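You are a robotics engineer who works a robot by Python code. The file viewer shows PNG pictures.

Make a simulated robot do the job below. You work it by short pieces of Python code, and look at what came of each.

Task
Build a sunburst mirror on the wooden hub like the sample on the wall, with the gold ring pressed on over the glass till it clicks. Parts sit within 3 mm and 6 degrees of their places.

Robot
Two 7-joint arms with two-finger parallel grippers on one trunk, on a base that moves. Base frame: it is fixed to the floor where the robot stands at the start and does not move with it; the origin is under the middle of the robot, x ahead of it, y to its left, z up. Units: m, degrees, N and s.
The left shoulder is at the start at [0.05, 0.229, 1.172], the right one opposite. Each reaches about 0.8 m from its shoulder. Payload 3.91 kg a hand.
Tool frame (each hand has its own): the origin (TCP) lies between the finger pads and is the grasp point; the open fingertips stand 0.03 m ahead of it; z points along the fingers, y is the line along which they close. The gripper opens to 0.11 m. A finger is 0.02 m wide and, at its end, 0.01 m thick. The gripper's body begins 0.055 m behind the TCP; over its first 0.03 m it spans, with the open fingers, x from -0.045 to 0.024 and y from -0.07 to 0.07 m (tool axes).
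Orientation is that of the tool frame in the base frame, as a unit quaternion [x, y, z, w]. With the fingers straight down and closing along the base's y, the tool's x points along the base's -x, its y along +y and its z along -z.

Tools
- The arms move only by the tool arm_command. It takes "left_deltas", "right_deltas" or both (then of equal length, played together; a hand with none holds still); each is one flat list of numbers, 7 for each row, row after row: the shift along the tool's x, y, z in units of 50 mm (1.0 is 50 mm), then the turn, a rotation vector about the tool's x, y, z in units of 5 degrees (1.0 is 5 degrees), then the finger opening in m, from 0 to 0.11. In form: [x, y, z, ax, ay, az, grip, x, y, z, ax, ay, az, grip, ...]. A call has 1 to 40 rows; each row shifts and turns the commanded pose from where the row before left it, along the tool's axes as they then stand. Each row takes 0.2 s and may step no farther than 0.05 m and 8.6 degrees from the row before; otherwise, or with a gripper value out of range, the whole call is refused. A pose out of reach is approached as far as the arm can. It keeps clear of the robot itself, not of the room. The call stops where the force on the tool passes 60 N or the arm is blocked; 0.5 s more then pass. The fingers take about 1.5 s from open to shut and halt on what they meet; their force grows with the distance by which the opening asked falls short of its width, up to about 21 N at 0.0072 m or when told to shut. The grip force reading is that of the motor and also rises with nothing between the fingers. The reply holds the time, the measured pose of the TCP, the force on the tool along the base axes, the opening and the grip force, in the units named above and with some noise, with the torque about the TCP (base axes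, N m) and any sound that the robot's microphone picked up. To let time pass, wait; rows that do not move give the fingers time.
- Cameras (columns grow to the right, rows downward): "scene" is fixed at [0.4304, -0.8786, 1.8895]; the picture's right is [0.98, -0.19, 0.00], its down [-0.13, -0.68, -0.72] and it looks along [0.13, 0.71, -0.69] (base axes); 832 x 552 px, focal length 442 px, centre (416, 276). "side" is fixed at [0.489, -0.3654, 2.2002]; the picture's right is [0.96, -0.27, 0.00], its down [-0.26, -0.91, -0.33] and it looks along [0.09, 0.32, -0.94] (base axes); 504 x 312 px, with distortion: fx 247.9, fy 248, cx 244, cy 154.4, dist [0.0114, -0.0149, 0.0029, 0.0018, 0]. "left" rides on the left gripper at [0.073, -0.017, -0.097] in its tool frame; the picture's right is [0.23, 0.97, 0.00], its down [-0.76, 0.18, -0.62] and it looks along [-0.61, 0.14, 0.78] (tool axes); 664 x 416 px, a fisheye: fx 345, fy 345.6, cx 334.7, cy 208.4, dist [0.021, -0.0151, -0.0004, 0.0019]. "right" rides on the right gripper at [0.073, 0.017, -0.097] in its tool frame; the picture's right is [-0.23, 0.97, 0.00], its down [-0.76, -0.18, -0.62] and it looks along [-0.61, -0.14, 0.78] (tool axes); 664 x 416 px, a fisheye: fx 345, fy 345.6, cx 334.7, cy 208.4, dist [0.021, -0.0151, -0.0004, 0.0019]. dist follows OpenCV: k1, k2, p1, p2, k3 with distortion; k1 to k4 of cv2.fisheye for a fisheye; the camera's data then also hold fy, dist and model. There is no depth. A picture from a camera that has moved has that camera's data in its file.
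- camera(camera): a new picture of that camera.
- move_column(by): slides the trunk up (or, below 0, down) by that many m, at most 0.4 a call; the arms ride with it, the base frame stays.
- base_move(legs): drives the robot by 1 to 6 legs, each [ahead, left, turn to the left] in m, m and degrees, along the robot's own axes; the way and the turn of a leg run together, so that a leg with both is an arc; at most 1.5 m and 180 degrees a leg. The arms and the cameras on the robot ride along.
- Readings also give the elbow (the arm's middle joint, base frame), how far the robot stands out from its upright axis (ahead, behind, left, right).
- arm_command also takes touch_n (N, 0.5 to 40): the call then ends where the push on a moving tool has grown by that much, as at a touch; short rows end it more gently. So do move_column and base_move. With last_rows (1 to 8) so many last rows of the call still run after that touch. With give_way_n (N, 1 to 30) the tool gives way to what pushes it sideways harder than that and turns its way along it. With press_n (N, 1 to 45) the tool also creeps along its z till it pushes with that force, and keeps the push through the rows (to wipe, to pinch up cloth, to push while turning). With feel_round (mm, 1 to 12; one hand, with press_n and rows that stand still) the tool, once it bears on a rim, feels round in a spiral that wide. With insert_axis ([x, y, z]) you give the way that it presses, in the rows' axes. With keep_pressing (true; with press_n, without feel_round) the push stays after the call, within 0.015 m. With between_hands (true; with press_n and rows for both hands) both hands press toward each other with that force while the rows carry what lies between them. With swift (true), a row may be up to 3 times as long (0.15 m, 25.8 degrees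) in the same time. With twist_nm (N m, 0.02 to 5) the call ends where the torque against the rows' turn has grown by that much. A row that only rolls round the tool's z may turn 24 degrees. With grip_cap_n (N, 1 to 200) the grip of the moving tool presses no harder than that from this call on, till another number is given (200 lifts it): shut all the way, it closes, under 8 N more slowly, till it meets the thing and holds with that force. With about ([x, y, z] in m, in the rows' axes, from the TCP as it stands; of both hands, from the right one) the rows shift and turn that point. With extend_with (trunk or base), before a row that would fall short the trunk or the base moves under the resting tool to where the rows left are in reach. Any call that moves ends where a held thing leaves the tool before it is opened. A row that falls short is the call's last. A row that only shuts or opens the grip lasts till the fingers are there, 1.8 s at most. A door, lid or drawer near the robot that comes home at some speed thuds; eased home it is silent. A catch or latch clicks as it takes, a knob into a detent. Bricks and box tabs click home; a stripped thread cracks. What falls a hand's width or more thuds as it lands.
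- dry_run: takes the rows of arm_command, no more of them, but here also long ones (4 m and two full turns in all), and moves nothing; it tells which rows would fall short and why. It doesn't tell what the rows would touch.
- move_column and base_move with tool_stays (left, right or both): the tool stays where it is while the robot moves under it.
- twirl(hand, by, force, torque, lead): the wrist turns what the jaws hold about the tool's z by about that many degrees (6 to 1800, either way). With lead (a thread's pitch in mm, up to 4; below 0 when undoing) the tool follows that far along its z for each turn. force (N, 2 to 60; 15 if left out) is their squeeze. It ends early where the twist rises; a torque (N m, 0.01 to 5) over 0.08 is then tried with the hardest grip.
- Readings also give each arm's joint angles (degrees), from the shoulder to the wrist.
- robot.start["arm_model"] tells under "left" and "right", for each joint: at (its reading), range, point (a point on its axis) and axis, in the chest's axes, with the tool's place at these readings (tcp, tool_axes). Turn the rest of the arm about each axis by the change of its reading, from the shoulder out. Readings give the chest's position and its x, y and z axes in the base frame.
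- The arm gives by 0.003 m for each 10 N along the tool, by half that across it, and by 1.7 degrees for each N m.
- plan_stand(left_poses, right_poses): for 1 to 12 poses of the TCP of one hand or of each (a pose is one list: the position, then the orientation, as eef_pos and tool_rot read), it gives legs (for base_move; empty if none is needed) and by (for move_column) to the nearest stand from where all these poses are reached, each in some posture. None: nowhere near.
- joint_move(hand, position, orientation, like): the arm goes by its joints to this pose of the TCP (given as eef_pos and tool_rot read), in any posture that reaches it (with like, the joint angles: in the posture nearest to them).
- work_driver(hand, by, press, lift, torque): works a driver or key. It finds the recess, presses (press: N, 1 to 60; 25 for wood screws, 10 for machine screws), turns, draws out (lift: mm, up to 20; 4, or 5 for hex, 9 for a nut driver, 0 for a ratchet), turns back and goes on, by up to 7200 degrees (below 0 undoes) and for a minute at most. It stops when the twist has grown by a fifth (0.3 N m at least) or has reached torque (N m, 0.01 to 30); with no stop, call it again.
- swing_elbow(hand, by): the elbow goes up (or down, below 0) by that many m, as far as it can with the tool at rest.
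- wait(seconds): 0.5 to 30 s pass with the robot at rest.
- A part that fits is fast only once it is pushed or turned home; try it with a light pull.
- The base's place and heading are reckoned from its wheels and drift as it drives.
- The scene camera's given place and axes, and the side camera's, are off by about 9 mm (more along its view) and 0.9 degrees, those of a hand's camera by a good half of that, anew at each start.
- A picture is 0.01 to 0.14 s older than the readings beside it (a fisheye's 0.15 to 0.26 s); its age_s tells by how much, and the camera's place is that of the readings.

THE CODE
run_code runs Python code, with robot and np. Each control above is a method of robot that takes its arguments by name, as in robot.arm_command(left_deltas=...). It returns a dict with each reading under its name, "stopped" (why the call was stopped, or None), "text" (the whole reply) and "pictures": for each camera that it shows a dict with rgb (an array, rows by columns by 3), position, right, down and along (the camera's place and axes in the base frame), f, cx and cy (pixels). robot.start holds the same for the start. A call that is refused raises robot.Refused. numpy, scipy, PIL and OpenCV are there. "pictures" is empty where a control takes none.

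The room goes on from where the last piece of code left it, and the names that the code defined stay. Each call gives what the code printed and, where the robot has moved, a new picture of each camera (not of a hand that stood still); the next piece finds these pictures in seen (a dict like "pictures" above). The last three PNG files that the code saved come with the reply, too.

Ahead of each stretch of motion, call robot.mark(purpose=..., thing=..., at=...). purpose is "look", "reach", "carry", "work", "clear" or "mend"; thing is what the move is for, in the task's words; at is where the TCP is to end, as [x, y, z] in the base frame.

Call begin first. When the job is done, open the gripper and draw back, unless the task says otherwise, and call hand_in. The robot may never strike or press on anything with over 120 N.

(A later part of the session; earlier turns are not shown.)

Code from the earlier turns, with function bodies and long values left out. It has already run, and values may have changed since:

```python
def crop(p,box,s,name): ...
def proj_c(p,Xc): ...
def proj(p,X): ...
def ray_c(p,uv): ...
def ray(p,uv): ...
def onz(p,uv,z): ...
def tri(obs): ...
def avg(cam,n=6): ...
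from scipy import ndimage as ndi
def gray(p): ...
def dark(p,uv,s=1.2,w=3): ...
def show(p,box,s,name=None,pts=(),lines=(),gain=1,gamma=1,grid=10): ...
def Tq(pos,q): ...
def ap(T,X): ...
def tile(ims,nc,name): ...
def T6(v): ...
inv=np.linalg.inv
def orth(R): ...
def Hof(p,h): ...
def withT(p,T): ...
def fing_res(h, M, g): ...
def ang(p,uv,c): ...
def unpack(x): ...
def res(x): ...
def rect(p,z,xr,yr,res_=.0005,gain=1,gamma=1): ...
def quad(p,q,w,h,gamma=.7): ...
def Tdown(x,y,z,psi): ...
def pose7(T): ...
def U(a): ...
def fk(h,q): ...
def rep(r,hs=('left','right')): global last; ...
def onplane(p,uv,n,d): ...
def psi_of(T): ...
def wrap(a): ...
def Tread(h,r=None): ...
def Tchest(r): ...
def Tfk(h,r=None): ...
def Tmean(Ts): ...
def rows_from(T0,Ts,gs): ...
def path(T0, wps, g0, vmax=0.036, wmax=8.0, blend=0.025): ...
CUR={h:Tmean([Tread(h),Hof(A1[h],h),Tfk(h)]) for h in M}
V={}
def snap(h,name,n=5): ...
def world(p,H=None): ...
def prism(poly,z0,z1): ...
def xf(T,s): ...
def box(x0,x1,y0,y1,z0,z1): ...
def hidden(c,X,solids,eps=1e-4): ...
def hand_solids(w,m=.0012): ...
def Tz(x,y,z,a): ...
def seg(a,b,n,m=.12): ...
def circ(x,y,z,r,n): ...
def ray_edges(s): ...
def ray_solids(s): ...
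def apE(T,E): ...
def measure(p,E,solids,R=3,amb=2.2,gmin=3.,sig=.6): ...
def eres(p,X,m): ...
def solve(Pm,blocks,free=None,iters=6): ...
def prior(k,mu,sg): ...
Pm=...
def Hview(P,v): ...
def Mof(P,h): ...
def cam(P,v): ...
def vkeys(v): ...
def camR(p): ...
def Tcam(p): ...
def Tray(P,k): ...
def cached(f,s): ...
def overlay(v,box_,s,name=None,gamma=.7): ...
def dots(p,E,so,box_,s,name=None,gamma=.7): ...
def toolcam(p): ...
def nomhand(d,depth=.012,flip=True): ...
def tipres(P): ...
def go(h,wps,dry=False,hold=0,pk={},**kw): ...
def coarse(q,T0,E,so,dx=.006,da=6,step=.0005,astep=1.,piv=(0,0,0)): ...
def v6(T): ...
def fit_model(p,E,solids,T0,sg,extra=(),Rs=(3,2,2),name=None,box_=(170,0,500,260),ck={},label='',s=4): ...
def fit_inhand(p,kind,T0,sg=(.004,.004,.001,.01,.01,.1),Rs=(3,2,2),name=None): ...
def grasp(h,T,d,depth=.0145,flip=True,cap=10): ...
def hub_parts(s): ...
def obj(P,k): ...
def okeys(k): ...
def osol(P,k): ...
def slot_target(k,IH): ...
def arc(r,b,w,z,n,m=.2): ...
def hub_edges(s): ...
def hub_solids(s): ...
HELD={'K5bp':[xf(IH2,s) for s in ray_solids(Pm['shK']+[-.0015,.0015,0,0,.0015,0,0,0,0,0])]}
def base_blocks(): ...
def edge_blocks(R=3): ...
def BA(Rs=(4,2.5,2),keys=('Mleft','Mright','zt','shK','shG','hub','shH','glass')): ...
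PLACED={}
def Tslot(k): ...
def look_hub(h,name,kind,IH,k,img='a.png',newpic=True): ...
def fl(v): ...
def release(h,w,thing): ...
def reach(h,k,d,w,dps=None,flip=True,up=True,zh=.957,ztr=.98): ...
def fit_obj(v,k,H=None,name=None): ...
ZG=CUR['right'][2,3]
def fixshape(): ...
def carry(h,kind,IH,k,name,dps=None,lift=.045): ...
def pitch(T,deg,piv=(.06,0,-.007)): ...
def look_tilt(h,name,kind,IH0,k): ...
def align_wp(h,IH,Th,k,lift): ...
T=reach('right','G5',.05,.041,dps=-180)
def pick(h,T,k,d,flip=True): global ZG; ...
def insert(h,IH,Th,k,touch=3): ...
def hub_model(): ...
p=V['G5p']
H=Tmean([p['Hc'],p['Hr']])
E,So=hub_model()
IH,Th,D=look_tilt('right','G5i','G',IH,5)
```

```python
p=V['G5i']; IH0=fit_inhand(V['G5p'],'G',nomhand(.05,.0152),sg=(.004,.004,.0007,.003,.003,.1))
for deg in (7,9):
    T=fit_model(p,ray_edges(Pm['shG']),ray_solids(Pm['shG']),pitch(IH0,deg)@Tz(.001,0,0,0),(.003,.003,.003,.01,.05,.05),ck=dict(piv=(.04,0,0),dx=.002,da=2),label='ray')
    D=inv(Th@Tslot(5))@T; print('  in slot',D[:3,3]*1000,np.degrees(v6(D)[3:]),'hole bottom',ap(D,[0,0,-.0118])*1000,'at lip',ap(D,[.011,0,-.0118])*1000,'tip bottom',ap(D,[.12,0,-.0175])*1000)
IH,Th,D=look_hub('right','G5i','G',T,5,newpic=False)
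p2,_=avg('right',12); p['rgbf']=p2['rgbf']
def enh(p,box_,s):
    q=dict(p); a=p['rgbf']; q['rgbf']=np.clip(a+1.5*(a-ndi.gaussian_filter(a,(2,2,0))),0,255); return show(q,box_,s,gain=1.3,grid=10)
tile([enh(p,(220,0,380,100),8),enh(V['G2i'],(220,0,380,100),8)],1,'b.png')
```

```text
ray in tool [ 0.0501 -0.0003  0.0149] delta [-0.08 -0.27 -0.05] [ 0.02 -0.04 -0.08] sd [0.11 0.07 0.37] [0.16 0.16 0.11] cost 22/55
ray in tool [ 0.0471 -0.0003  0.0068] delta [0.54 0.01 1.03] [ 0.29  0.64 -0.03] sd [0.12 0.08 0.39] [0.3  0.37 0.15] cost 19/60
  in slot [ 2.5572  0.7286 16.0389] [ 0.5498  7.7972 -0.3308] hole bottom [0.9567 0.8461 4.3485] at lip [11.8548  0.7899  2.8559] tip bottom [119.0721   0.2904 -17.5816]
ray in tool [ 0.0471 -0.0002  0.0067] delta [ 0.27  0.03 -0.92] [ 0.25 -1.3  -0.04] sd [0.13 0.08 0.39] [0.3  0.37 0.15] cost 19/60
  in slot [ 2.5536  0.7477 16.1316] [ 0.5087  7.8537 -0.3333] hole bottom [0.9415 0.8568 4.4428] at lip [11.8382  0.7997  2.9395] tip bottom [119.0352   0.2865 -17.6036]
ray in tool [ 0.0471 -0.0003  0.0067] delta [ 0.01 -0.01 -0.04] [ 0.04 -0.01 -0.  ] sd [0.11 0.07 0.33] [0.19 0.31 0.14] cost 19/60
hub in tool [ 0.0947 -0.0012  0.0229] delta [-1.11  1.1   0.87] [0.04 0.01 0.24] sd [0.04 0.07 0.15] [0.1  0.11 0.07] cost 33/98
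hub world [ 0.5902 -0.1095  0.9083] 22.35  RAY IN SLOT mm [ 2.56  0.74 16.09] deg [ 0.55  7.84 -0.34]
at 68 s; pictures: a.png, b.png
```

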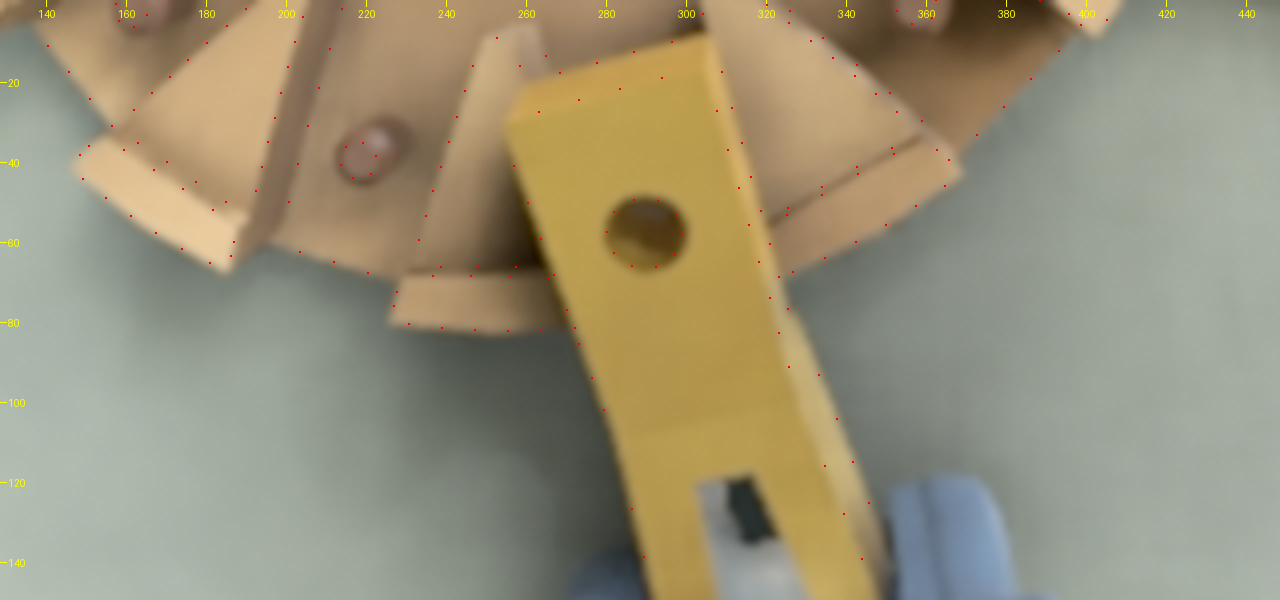

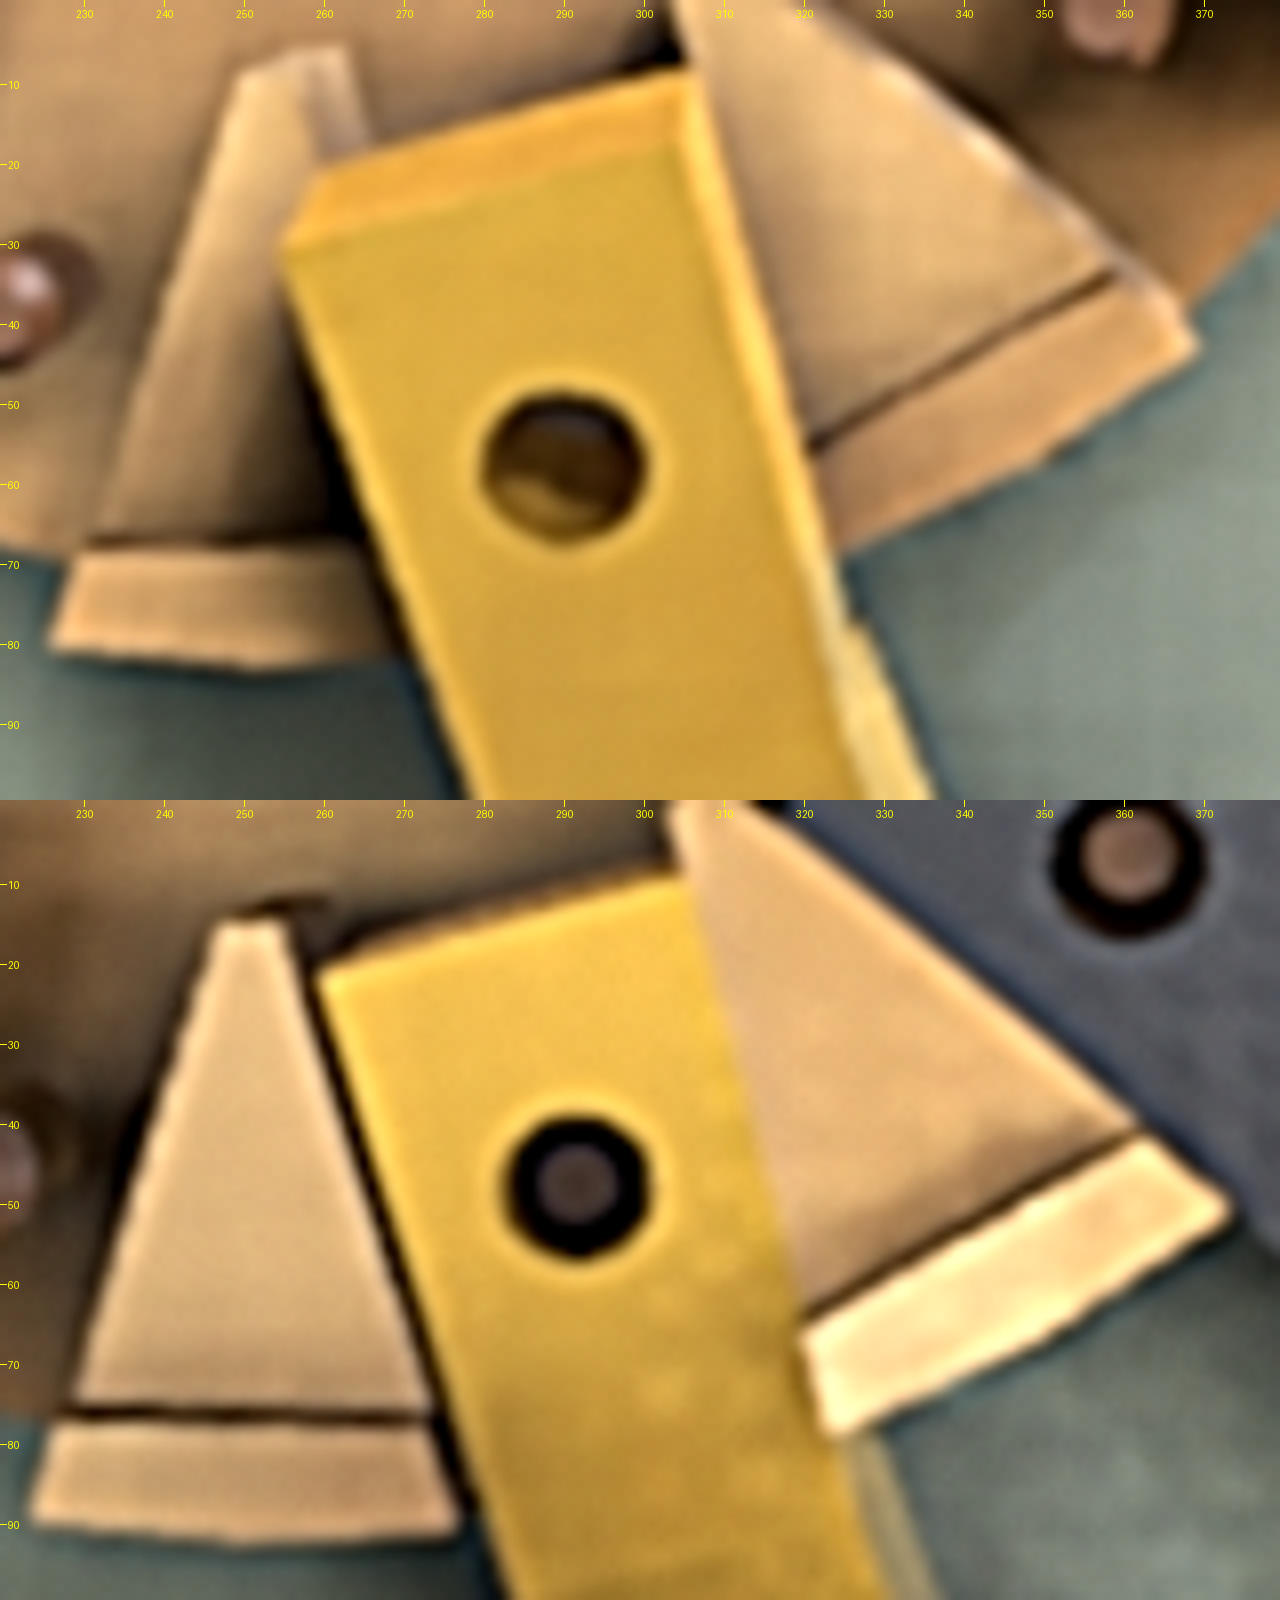

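```python
def nudge(h,k,steps,touch=None,vmax=.0015):
    R_=Tz(0,0,0,Pm['hub'][3]+np.radians(36*k))[:3,:3]; c0=CUR[h][:3,3].copy(); ps=psi_of(CUR[h])
    wp=[tuple(c0+R_@np.array(s)/1000)+(0,0) for s in steps]
    r=go(h,wp,hold=2,pk=dict(vmax=vmax,blend=.0003),**({'touch_n':touch} if touch else {}))
    if r['stopped']: CUR[h]=Tdown(wp[-1][0],wp[-1][1],(Tread(h)[2,3]+Tfk(h)[2,3])/2,ps)
    return r
def info(D): print('  hole bottom',np.round(ap(D,[0,0,-.0118])*1000,2),'at lip',np.round(ap(D,[.011,0,-.0118])*1000,2),'butt',np.round(ap(D,[-.012,0,-.0118])*1000,2),'tip bottom',np.round(ap(D,[.12,0,-.0175])*1000,2))
robot.mark(purpose='mend',thing='gold ray',at=fl([CUR['right'][0,3],CUR['right'][1,3],ZG]))
r=nudge('right',5,[(-.5,-.75,.6)])
IH,Th,D=look_tilt('right','G5i2','G',IH,5); info(D)
```

```text
t 68.6 stop None
 right p [0.5017, -0.1462, 0.9304] psi 22.1 z-axis [ 0.0063 -0.0008] F [0.9, 0.7, 0.1] meanF [0.36, 0.36, -0.6] Tq [0.02, 0.01, -0.03] w 0.0239 gf 8.8 q [89.5, 27.3, -98.3, 112.8, -94.0, 82.4, 69.6]
 chest [0.1223, -0.1262, 1.1682] ["right joints allow a turn about the tool's z of: [100.0, -240.0]"]
 cmd [ 0.5038 -0.1445  0.9315] 22.19 fk [ 0.5035 -0.1466  0.9314] 22.04
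G5i2 cam-hand [ 0.5037 -0.1438  0.9304] 22.20 [ 0.0055 -0.0016]
ray in tool [ 0.0471 -0.0004  0.0071] delta [ 0.06 -0.1  -0.35] [-0.02 -0.32  0.12] sd [0.12 0.08 0.39] [0.25 0.37 0.16] cost 19/58
ray in tool [ 0.0471 -0.0004  0.0071] delta [ 0. -0. -0.] [-0.01 -0.01  0.  ] sd [0.11 0.07 0.33] [0.19 0.31 0.14] cost 19/58
hub in tool [ 0.0941 -0.0006  0.0239] delta [-1.33  1.78 -0.46] [ 0.03 -0.02  0.3 ] sd [0.04 0.07 0.14] [0.1  0.11 0.07] cost 27/99
hub world [ 0.5898 -0.109   0.9069] 22.40  RAY IN SLOT mm [ 1.95 -0.02 16.65] deg [ 0.53  7.59 -0.22]
  hole bottom [0.39 0.09 4.96] at lip [11.29  0.05  3.5 ] butt [-11.51   0.13   6.54] tip bottom [118.58  -0.25 -16.55]
at 69 s; pictures: scene, side, a.png
```

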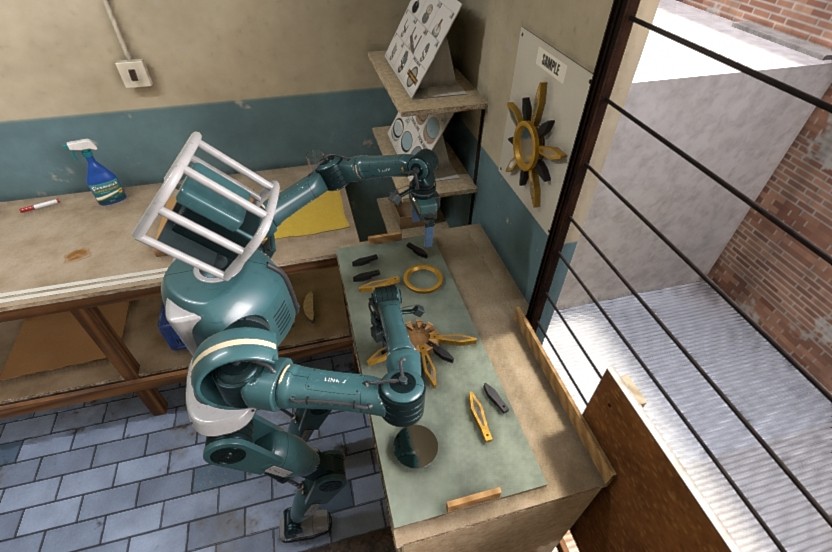

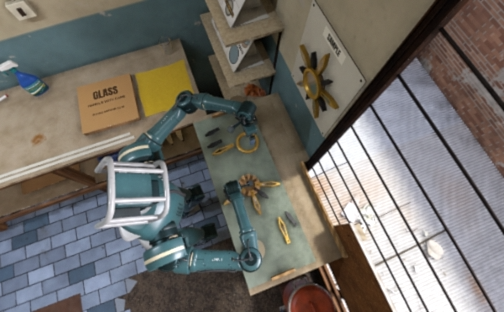

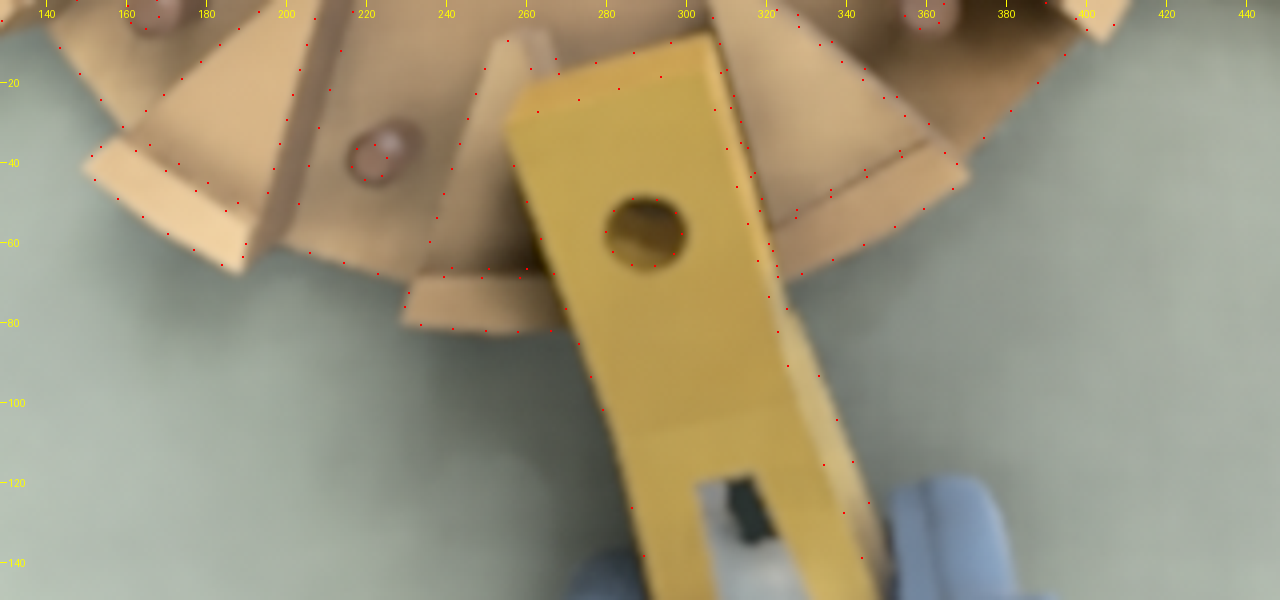

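```python
r=nudge('right',5,[(-.1,-.15,-3),(0,-.15,-10)],touch=5,vmax=.0025)
IH,Th,D=look_tilt('right','G5i3','G',IH if r['stopped'] else IH0@Tz(.001,0,0,0),5); info(D)
```

```text
t 70.6 stop None
 right p [0.5027, -0.147, 0.9216] psi 22.1 z-axis [0.0039 0.0008] F [-0.3, 0.1, 2.2] meanF [0.26, -0.64, 2.49] Tq [0.01, 0.05, 0.02] w 0.0244 gf 9.3 q [88.5, 27.2, -99.0, 112.4, -95.1, 81.6, 69.4]
 chest [0.1222, -0.1263, 1.1683] ["right joints allow a turn about the tool's z of: [100.0, -240.0]"]
 cmd [ 0.5037 -0.1444  0.9215] 22.19 fk [ 0.5036 -0.1467  0.9221] 22.11
G5i3 cam-hand [ 0.5042 -0.1439  0.9224] 22.15 [ 0.003  -0.0012]
ray in tool [ 0.0488 -0.      0.0147] delta [0.3  0.24 0.12] [ 0.13  0.18 -0.41] sd [0.11 0.12 0.63] [0.28 0.63 0.21] cost 16/49
ray in tool [ 0.0488 -0.      0.0147] delta [ 0.   -0.   -0.01] [ 0.04  0.03 -0.01] sd [0.09 0.09 0.43] [0.2  0.4  0.16] cost 16/49
hub in tool [ 0.0937 -0.0005  0.0147] delta [-1.29  1.07  0.17] [-0.04  0.02  0.28] sd [0.04 0.06 0.12] [0.1  0.1  0.06] cost 48/130
hub world [ 0.5901 -0.1096  0.9076] 22.38  RAY IN SLOT mm [-0.17  0.34 -0.17] deg [ 0.24  0.37 -0.73]
  hole bottom [ -0.25   0.39 -11.97] at lip [ 10.75   0.25 -12.04] butt [-12.25   0.54 -11.89] tip bottom [119.7   -1.12 -18.43]
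at 71 s; pictures: scene, right, side, a.png
```

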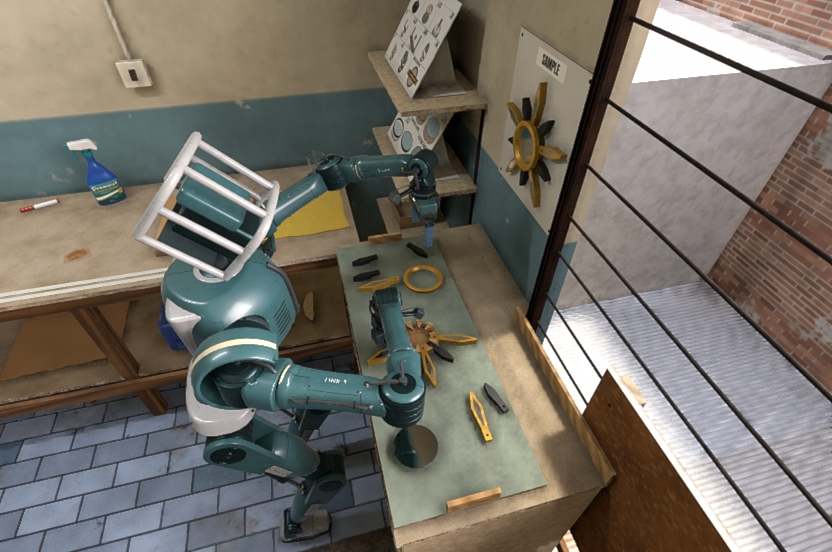

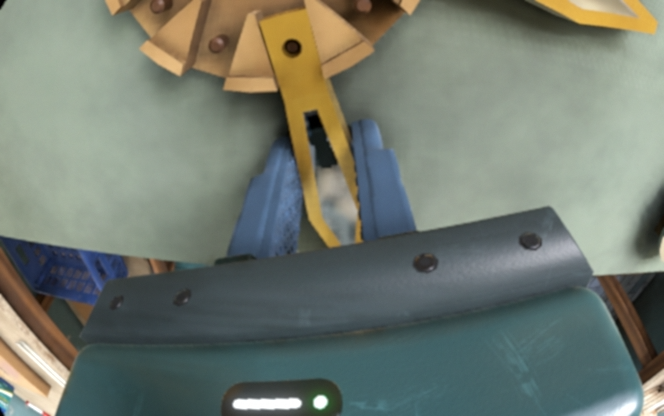

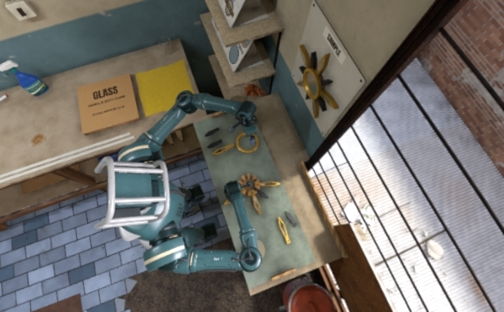

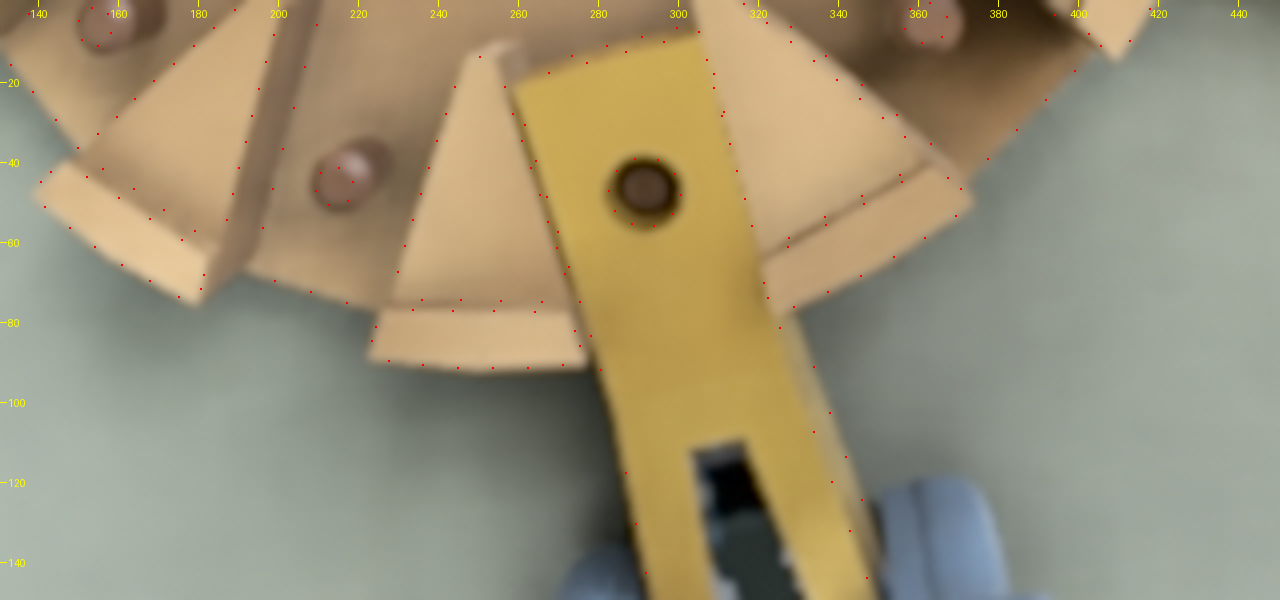

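```python
PLACED[5]='G'; Pm['hub']=np.array([.591,-.11,.9074,np.radians(22.3)])
release('right',.041,'gold ray')
T=reach('right','G3',.05,.041,dps=-108)
```

```text
t 71.4 stop None
 right p [0.5029, -0.1474, 0.9216] psi 22.1 z-axis [0.0039 0.0008] F [0.3, -1.3, 2.8] meanF [0.65, -0.99, 3.07] Tq [0.01, 0.03, 0.01] w 0.0408 gf 0.1 q [88.5, 27.3, -99.0, 112.4, -95.0, 81.6, 69.3]
 chest [0.1222, -0.1264, 1.1683] ["right joints allow a turn about the tool's z of: [100.0, -240.0]"]
18 rows: every row is in reach
t 75.5 stop None
 right p [0.6919, -0.3816, 0.9558] psi -86.4 z-axis [-0.0028 -0.0001] F [-0.1, 0.3, -0.9] meanF [0.05, -0.03, -0.29] Tq [0.05, 0.02, 0.01] w 0.0408 gf 0.1 q [90.8, 47.8, -95.5, 77.9, -88.4, 85.4, 122.2]
 chest [0.1223, -0.1262, 1.1686] ["right joints allow a turn about the tool's z of: [50.0, -290.0]"]
 cmd [ 0.6923 -0.3803  0.957 ] -86.61 fk [ 0.693  -0.3827  0.9558] -86.38
G3h cam-hand [ 0.6933 -0.3794  0.9563] -86.34 [-0.0021  0.0002]
ray in tool [0.0473 0.0008 0.0492] delta [ 2.52  0.51 -0.56] [-0.05  0.04 -0.24] sd [0.11 0.07 0.34] [0.11 0.11 0.06] cost 20/63
at 76 s; pictures: scene, right, side, a.png
```

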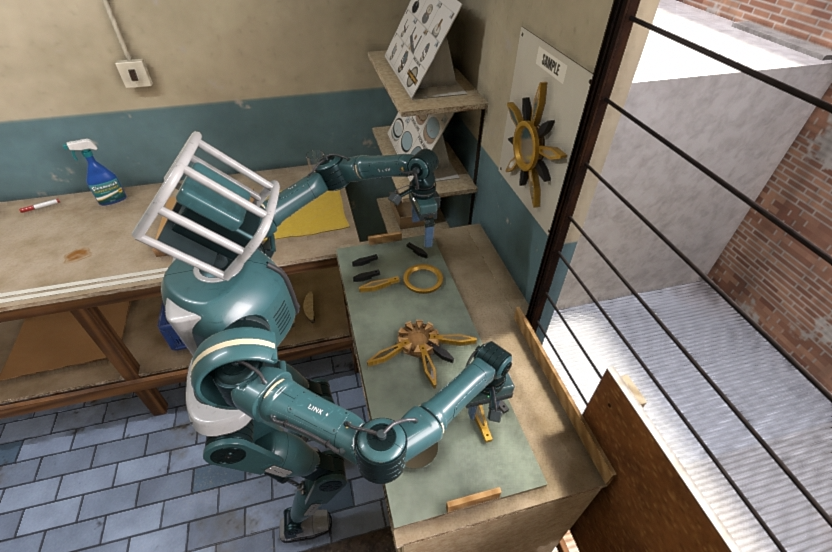

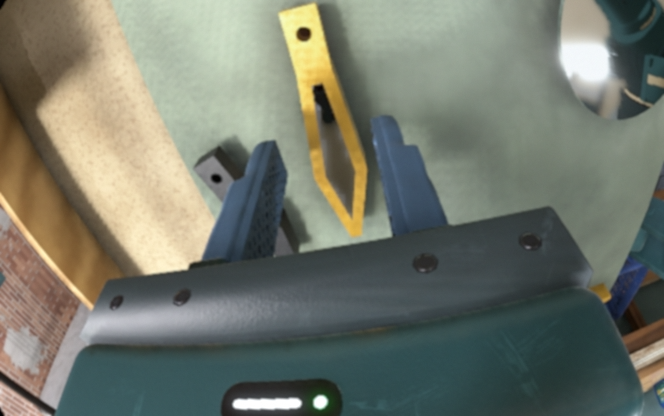

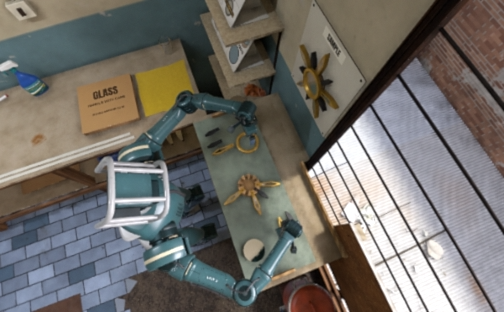

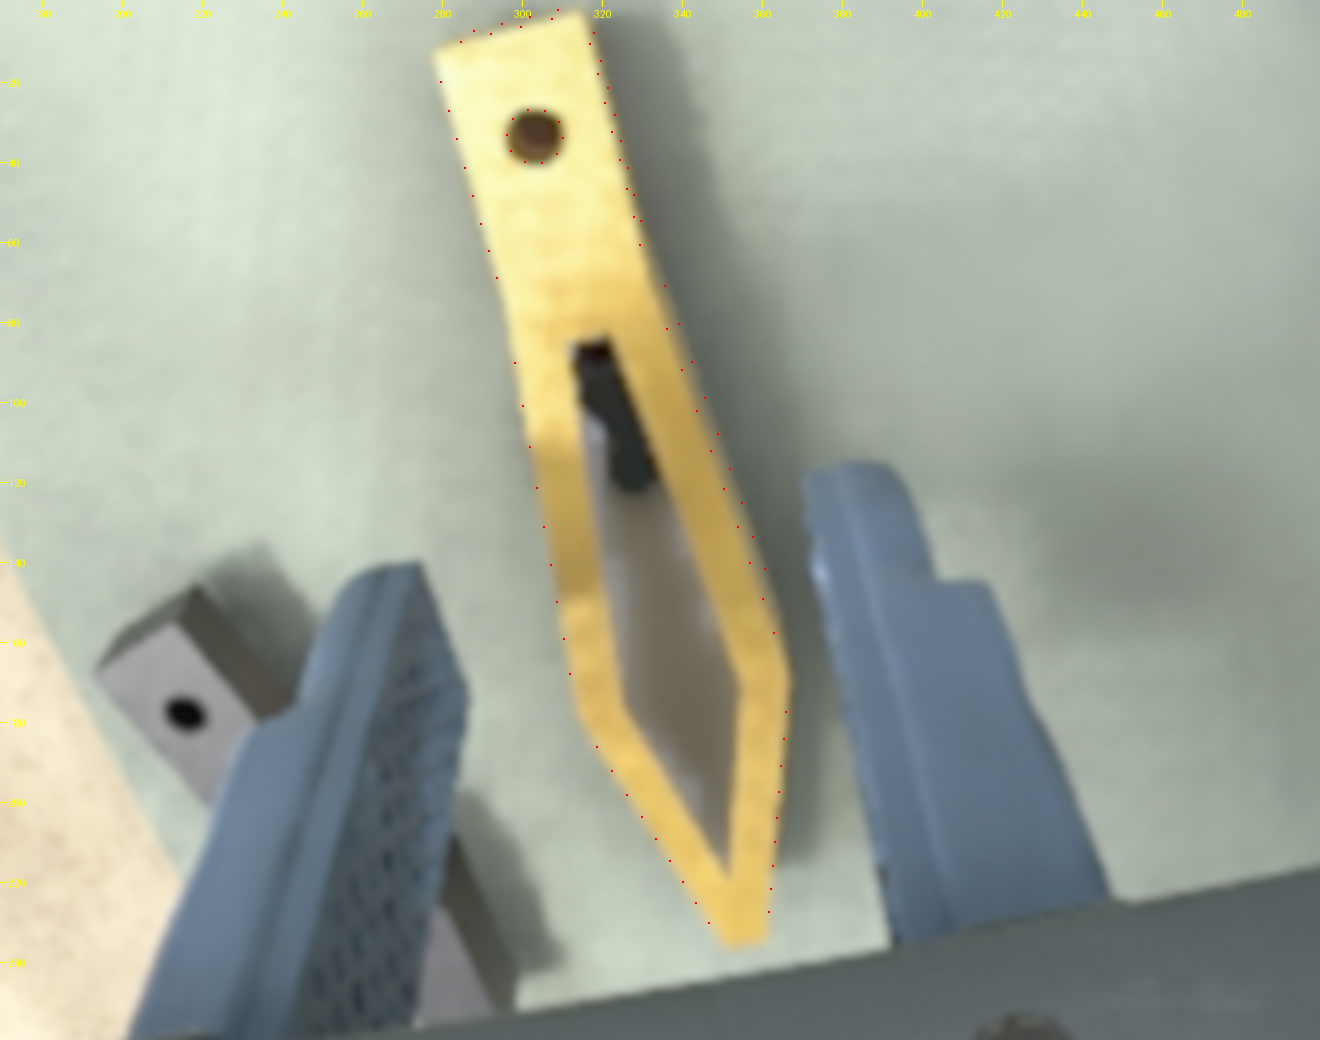

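```python
DEP=.013
def pick(h,T,k,d,flip=True):
    global ZG
    r=grasp(h,T,d,depth=DEP,flip=flip); assert not r['stopped'] and .017<r[h+'_gripper_width']<.03
    p=snap(h,k+'g'); IH=fit_inhand(p,k[0],nomhand(d,DEP,flip),sg=(.004,.004,.001,.003,.003,.1))
    e=v6(inv(nomhand(d,DEP,flip))@IH); assert np.abs(e[:3]).max()<.004 and abs(e[5])<.07
    ZG=Pm['zt'][0]+IH[2,3]-.0006
    return IH
def mouth(h,kind,IH,Th,k,name):
    tp,dps=align_wp(h,IH,Th,k,.0163)
    r=go(h,[(tp[0],tp[1],tp[2],dps,0)],hold=2,pk=dict(vmax=.006))
    return look_hub(h,name,kind,IH,k)
IH=pick('right',T,'G3',.05)
IH,Th,D=carry('right','G',IH,3,'G3p')
if np.abs(D[:2,3]).max()<.004 and .018<D[2,3]<.025:
    IH,Th,D=mouth('right','G',IH,Th,3,'G3m'); info(D)
```

```text
correction [-0.0007  0.0027 -0.0322] -0.4601069527062691
t 78.3 stop None
 right p [0.6919, -0.379, 0.9249] psi -86.8 z-axis [-0.0014 -0.0015] F [-0.2, -0.5, -0.5] meanF [-0.14, 0.24, -0.05] Tq [0.02, -0.04, 0.02] w 0.0243 gf 10.0 q [88.7, 47.2, -98.0, 77.5, -88.9, 81.0, 123.0]
 chest [0.1223, -0.1262, 1.1681] ["right joints allow a turn about the tool's z of: [50.0, -290.0]"]
 cmd [ 0.6917 -0.3776  0.9248] -87.06514372278892 fk [ 0.6924 -0.3803  0.924 ]
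G3g cam-hand [ 0.692  -0.3775  0.924 ] -86.84 [-0.0004 -0.0003]
ray in tool [ 0.0499 -0.0005  0.0168] delta [ 0.1  -0.47  0.18] [0.01 0.02 0.09] sd [0.1  0.07 0.4 ] [0.16 0.16 0.11] cost 7/47
19 rows: every row is in reach
t 82.7 stop None
 right p [0.5285, -0.0397, 0.9433] psi -49.6 z-axis [ 0.0036 -0.0017] F [0.1, 0.4, -0.6] meanF [-0.34, -0.44, 0.02] Tq [0.02, 0.02, -0.01] w 0.0243 gf 10.2 q [89.6, 7.5, -96.0, 91.4, -90.8, 84.1, 139.4]
 chest [0.1223, -0.1263, 1.1688] ["right joints allow a turn about the tool's z of: [30.0, -310.0]"]
 cmd [ 0.5293 -0.0378  0.9446] -49.79 fk [ 0.5278 -0.0404  0.9428] -49.60
G3p cam-hand [ 0.5287 -0.0377  0.9423] -49.61 [ 0.0052 -0.0027]
ray in tool [ 0.0499 -0.0005  0.0171] delta [ 0.   -0.06 -0.29] [-0.08  0.13  0.02] sd [0.08 0.07 0.37] [0.2  0.34 0.15] cost 20/53
hub in tool [ 0.094  -0.002   0.0363] delta [ 0.53  0.72 -0.49] [-0.02  0.01 -0.02] sd [0.07 0.05 0.18] [0.11 0.11 0.07] cost 15/97
hub world [ 0.5912 -0.1091  0.9069] 22.28  RAY IN SLOT mm [-0.9   1.6  19.05] deg [-0.2   0.39  0.21]
shift [ 0.98  1.61 -2.75] -0.21
t 83.8 stop None
 right p [0.5287, -0.0381, 0.9399] psi -49.6 z-axis [ 0.0046 -0.0043] F [-0.4, 0.5, -0.6] meanF [-0.26, 0.19, -0.32] Tq [0.01, 0.03, -0.03] w 0.0243 gf 10.0 q [89.4, 7.2, -96.1, 90.8, -91.0, 83.9, 139.2]
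 chest [0.1223, -0.1262, 1.1688] ["right joints allow a turn about the tool's z of: [30.0, -310.0]"]
 cmd [ 0.5302 -0.0362  0.9419] -50.00 fk [ 0.5294 -0.0387  0.941 ] -49.68
G3m cam-hand [ 0.5299 -0.0378  0.9412] -49.69 [ 0.0046 -0.0038]
ray in tool [ 0.0499 -0.0005  0.017 ] delta [0.03 0.04 0.11] [-0.03  0.11 -0.03] sd [0.08 0.07 0.37] [0.2  0.33 0.15] cost 20/56
hub in tool [ 0.0939 -0.0012  0.0336] delta [0.54 0.95 0.14] [-0.01  0.02  0.  ] sd [0.07 0.05 0.17] [0.11 0.11 0.07] cost 9/96
hub world [ 0.5911 -0.1089  0.9075] 22.30  RAY IN SLOT mm [-0.94  0.74 16.31] deg [-0.17  0.6   0.12]
  hole bottom [-1.07  0.71  4.51] at lip [9.93 0.73 4.4 ] butt [-13.07   0.68   4.64] tip bottom [118.87   0.93  -2.45]
at 84 s; pictures: scene, right, side, a.png
```

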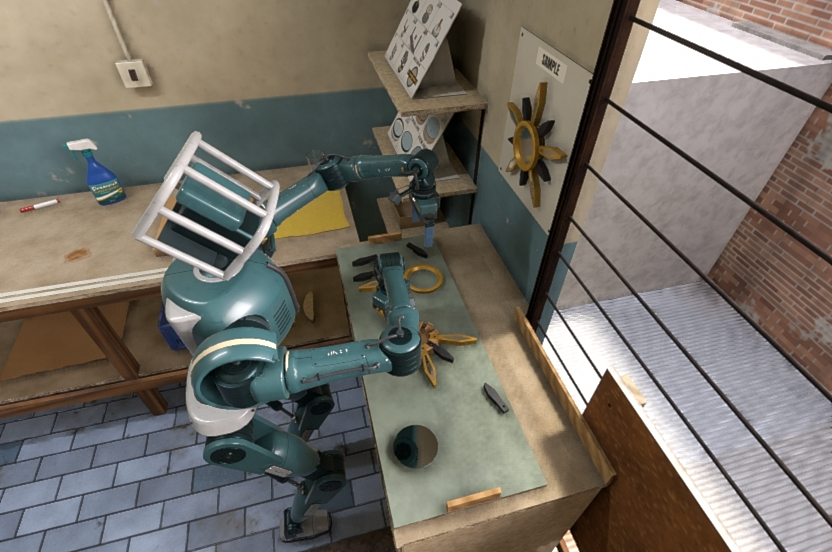

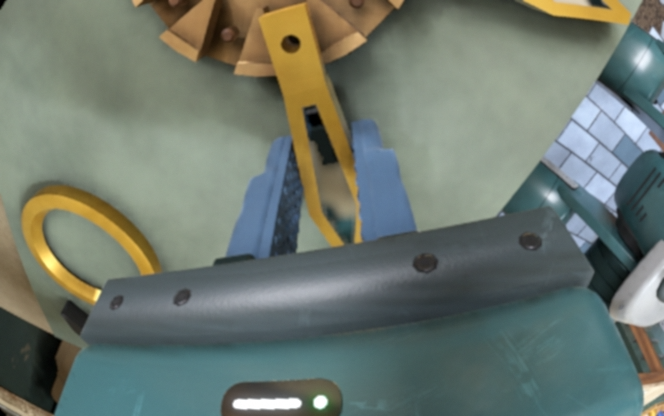

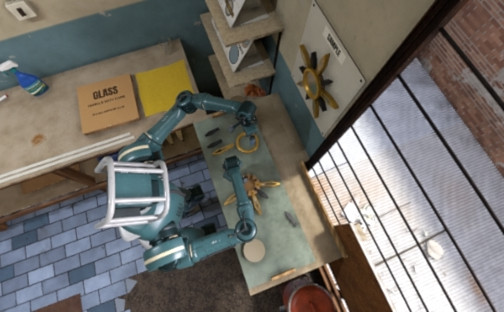

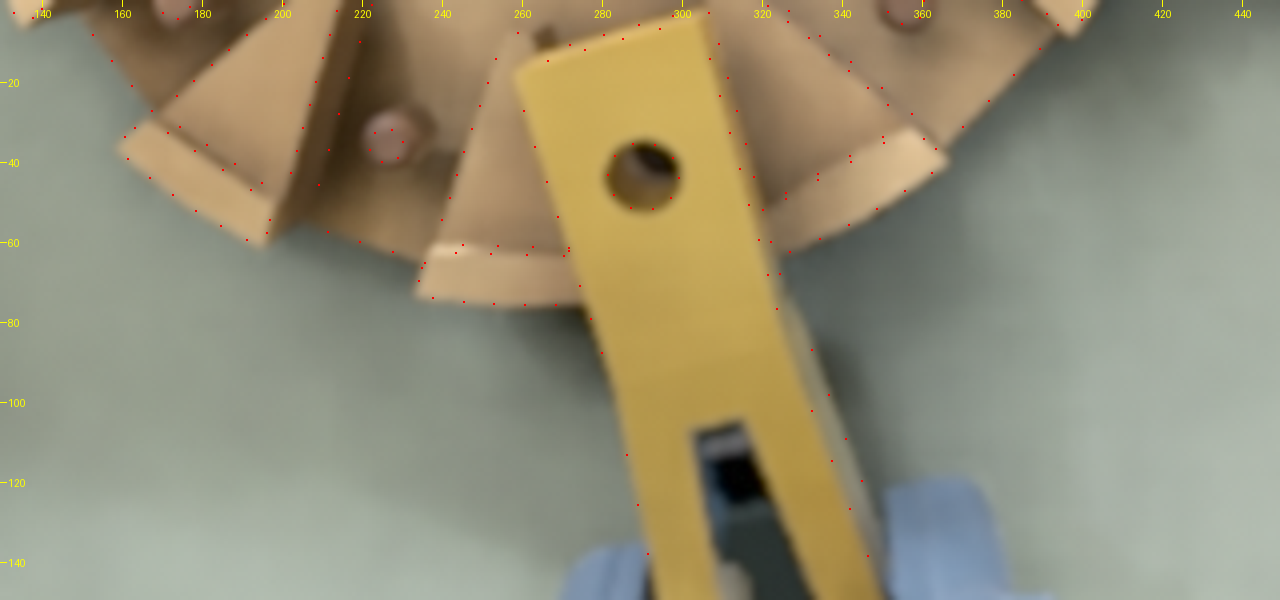

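```python
def good(D):
    a=ap(D,[.011,0,-.0118]);b=ap(D,[-.012,0,-.0118]);c=ap(D,[0,0,-.0118])
    return abs(a[1])<.00027 and abs(b[1])<.0004 and -.0007<c[0]<.00012
def seat(h,kind,IH,Th,D,k,name,tries=3):
    for i in range(tries):
        if good(D) and D[2,3]<.0178: break
        assert np.abs(D[:2,3]).max()<.005 and .0145<D[2,3]<.026
        IH,Th,D=mouth(h,kind,IH,Th,k,name+'m%d'%i); info(D)
    assert good(D)
    r=insert(h,IH,Th,k)
    IH,Th,D=look_tilt(h,name+'i',kind,IH,k); info(D); return IH,Th,D
def insert(h,IH,Th,k,touch=3):
    tp,dps=align_wp(h,IH,Th,k,0); z0=CUR[h][2,3]; ps=psi_of(CUR[h])+dps
    wp=[(tp[0],tp[1],z0-.0007,dps,0),(tp[0],tp[1],tp[2]-.0013,dps,0)]
    r=go(h,wp,hold=2,pk=dict(vmax=.004,blend=.001),touch_n=touch)
    if r['stopped']: CUR[h]=Tdown(tp[0],tp[1],(Tread(h)[2,3]+Tfk(h)[2,3])/2,ps)
    return r
IH,Th,D=seat('right','G',IH,Th,D,3,'G3')
```

```text
shift [ 0.23  1.04 -0.01] -0.12
t 84.7 stop None
 right p [0.5288, -0.0384, 0.9408] psi -49.6 z-axis [ 0.0046 -0.0043] F [-0.3, -0.5, 0.1] meanF [0.58, -0.21, -0.47] Tq [0.01, -0.03, -0.03] w 0.0243 gf 10.5 q [89.3, 7.0, -96.1, 90.6, -91.0, 83.9, 139.2]
 chest [0.1223, -0.1262, 1.1688] ["right joints allow a turn about the tool's z of: [30.0, -310.0]"]
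 cmd [ 0.5305 -0.0352  0.9419] -50.12 fk [ 0.5291 -0.0376  0.9403] -49.68
G3m0 cam-hand [ 0.5289 -0.0364  0.9402] -49.66 [ 0.0038 -0.0044]
ray in tool [ 0.0499 -0.0005  0.0171] delta [-0.05 -0.04 -0.1 ] [-0.08 -0.08  0.04] sd [0.08 0.07 0.38] [0.2  0.35 0.15] cost 21/52
hub in tool [ 0.0947 -0.0003  0.0336] delta [-0.27  0.68  0.05] [-0.01  0.01  0.01] sd [0.08 0.06 0.2 ] [0.11 0.11 0.08] cost 13/83
hub world [ 0.5905 -0.1095  0.9074] 22.31  RAY IN SLOT mm [-0.27 -0.18 16.25] deg [-0.21  0.52  0.17]
  hole bottom [-0.37 -0.22  4.45] at lip [10.63 -0.19  4.35] butt [-12.37  -0.26   4.56] tip bottom [119.57   0.11  -2.33]
shift [ -0.01  -0.05 -16.25] -0.17
t 86.9 stop stopped in row 8 (right hand): the force on the tool changed by as much as was asked; the commanded pose now lies on the row's line, as far along as the tool got
 right p [0.5297, -0.0373, 0.9239] psi -50.2 z-axis [ 0.0036 -0.0017] F [0.1, -1.3, 0.5] meanF None Tq [0.03, -0.02, 0.0] w 0.0242 gf 9.7 q [87.8, 6.9, -97.3, 90.0, -92.4, 82.5, 139.5]
 chest [0.1223, -0.1263, 1.1688] ["right joints allow a turn about the tool's z of: [30.0, -310.0]", "stopped in row 8 (right hand): the force on the tool changed by as much as was asked; the commanded pose now lies on the row's line, as far along as the tool got"]
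 cmd [ 0.5305 -0.0352  0.9243] -50.29 fk [ 0.5301 -0.0382  0.9241] -50.27
G3i cam-hand [ 0.5296 -0.036   0.9231] -50.18 [ 0.0039 -0.0015]
ray in tool [ 0.0493 -0.0007  0.0186] delta [ 0.59 -0.14 -1.49] [ 0.19 -1.08  0.04] sd [0.15 0.14 0.74] [0.29 0.77 0.25] cost 19/47
ray in tool [ 0.0493 -0.0007  0.0186] delta [ 0.01 -0.01 -0.05] [ 0.07 -0.04  0.01] sd [0.11 0.09 0.46] [0.21 0.44 0.17] cost 18/47
hub in tool [ 0.0946 -0.0011  0.0167] delta [ 0.62  1.18 -0.3 ] [-0.01  0.09  0.02] sd [0.06 0.04 0.13] [0.11 0.1  0.06] cost 29/130
hub world [ 0.5911 -0.1087  0.9071] 22.32  RAY IN SLOT mm [ 0.2  -0.02 -2.09] deg [-0.12 -0.71 -0.32]
  hole bottom [  0.35  -0.04 -13.89] at lip [ 11.35  -0.1  -13.75] butt [-11.65   0.02 -14.04] tip bottom [120.41  -0.71 -18.1 ]
at 87 s; pictures: scene, right, side, a.png
```

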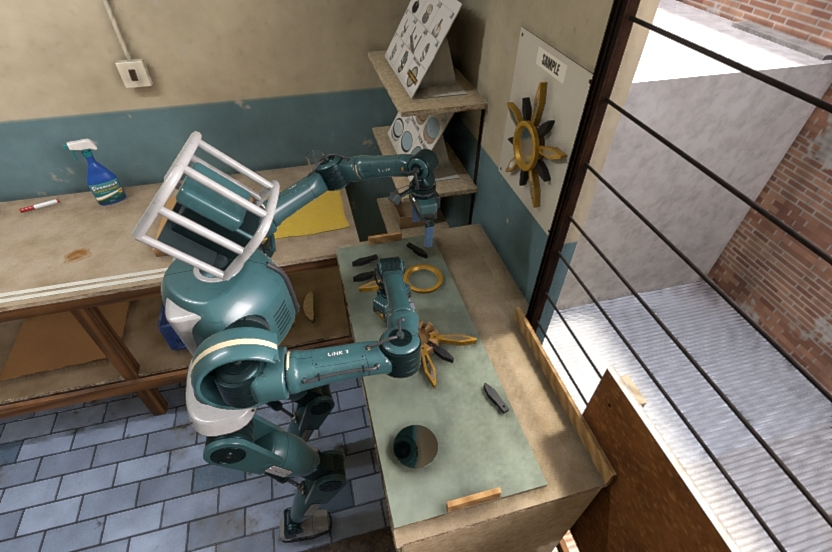

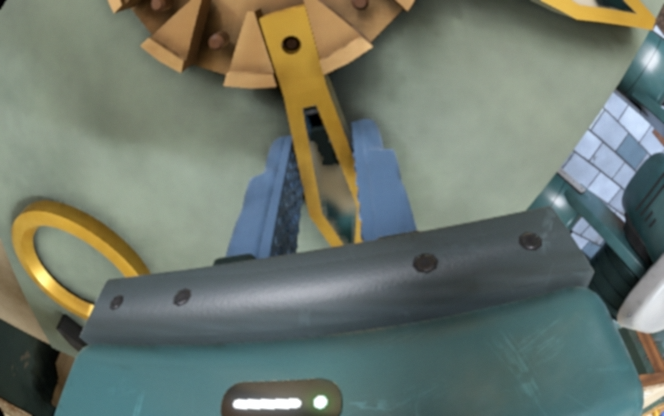

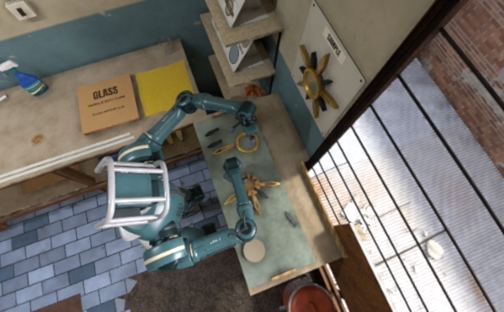

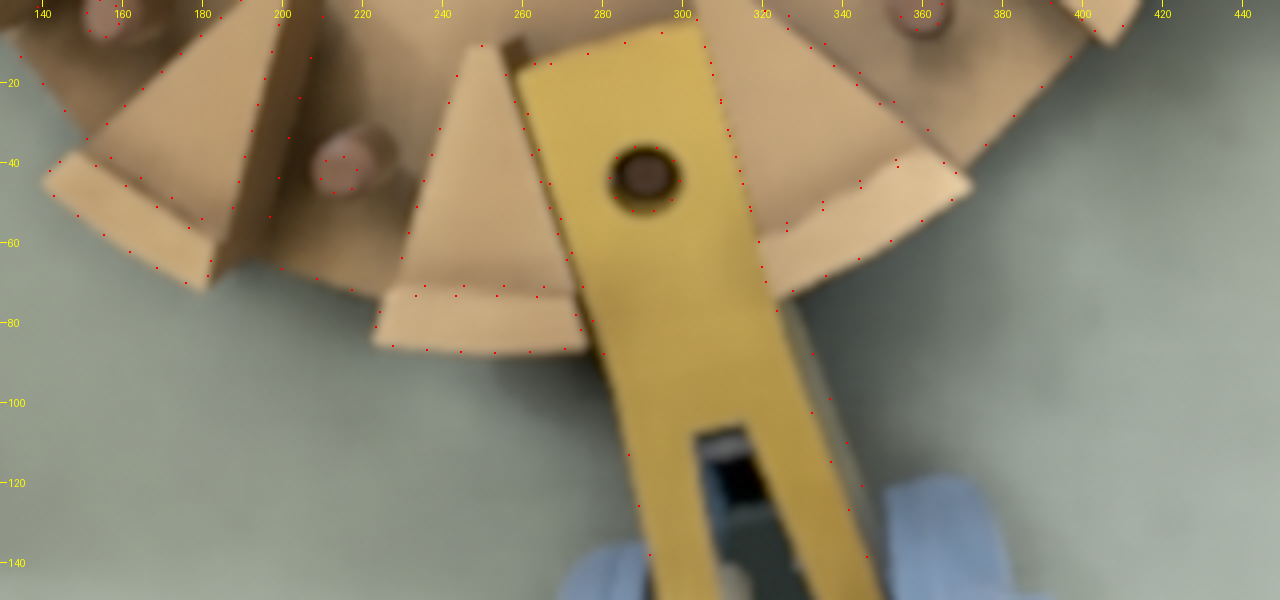

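```python
PLACED[3]='G'
release('right',.038,'gold ray')
T=reach('right','K4',.044,.038)
```

```text
t 87.4 stop None
 right p [0.5296, -0.0372, 0.9238] psi -50.2 z-axis [ 0.0036 -0.0017] F [-0.3, 1.2, 0.6] meanF [0.03, -0.13, 0.22] Tq [-0.02, 0.0, 0.01] w 0.0382 gf 0.0 q [87.8, 6.9, -97.3, 90.1, -92.4, 82.5, 139.5]
 chest [0.1223, -0.1263, 1.1688] ["right joints allow a turn about the tool's z of: [30.0, -310.0]"]
14 rows: every row is in reach
t 90.7 stop None
 right p [0.7406, -0.3253, 0.9589] psi -69.6 z-axis [ 0.0021 -0.0039] F [-0.1, -0.4, -0.1] meanF [-0.06, -0.13, -0.44] Tq [0.03, -0.01, 0.03] w 0.0382 gf 0.0 q [89.4, 33.2, -93.3, 60.8, -88.9, 86.6, 103.1]
 chest [0.1222, -0.1263, 1.1688] ["right joints allow a turn about the tool's z of: [70.0, -270.0]"]
 cmd [ 0.7429 -0.3246  0.957 ] -69.77 fk [ 0.7412 -0.3264  0.9575] -69.69
K4h cam-hand [ 0.7416 -0.3237  0.9574] -69.62 [ 0.0031 -0.0052]
ray in tool [ 0.0421 -0.0014  0.0505] delta [2.37 0.05 0.42] [-0.   -0.02 -0.43] sd [0.09 0.09 0.33] [0.11 0.11 0.1 ] cost 11/72
at 91 s; pictures: scene, right, side, a.png
```

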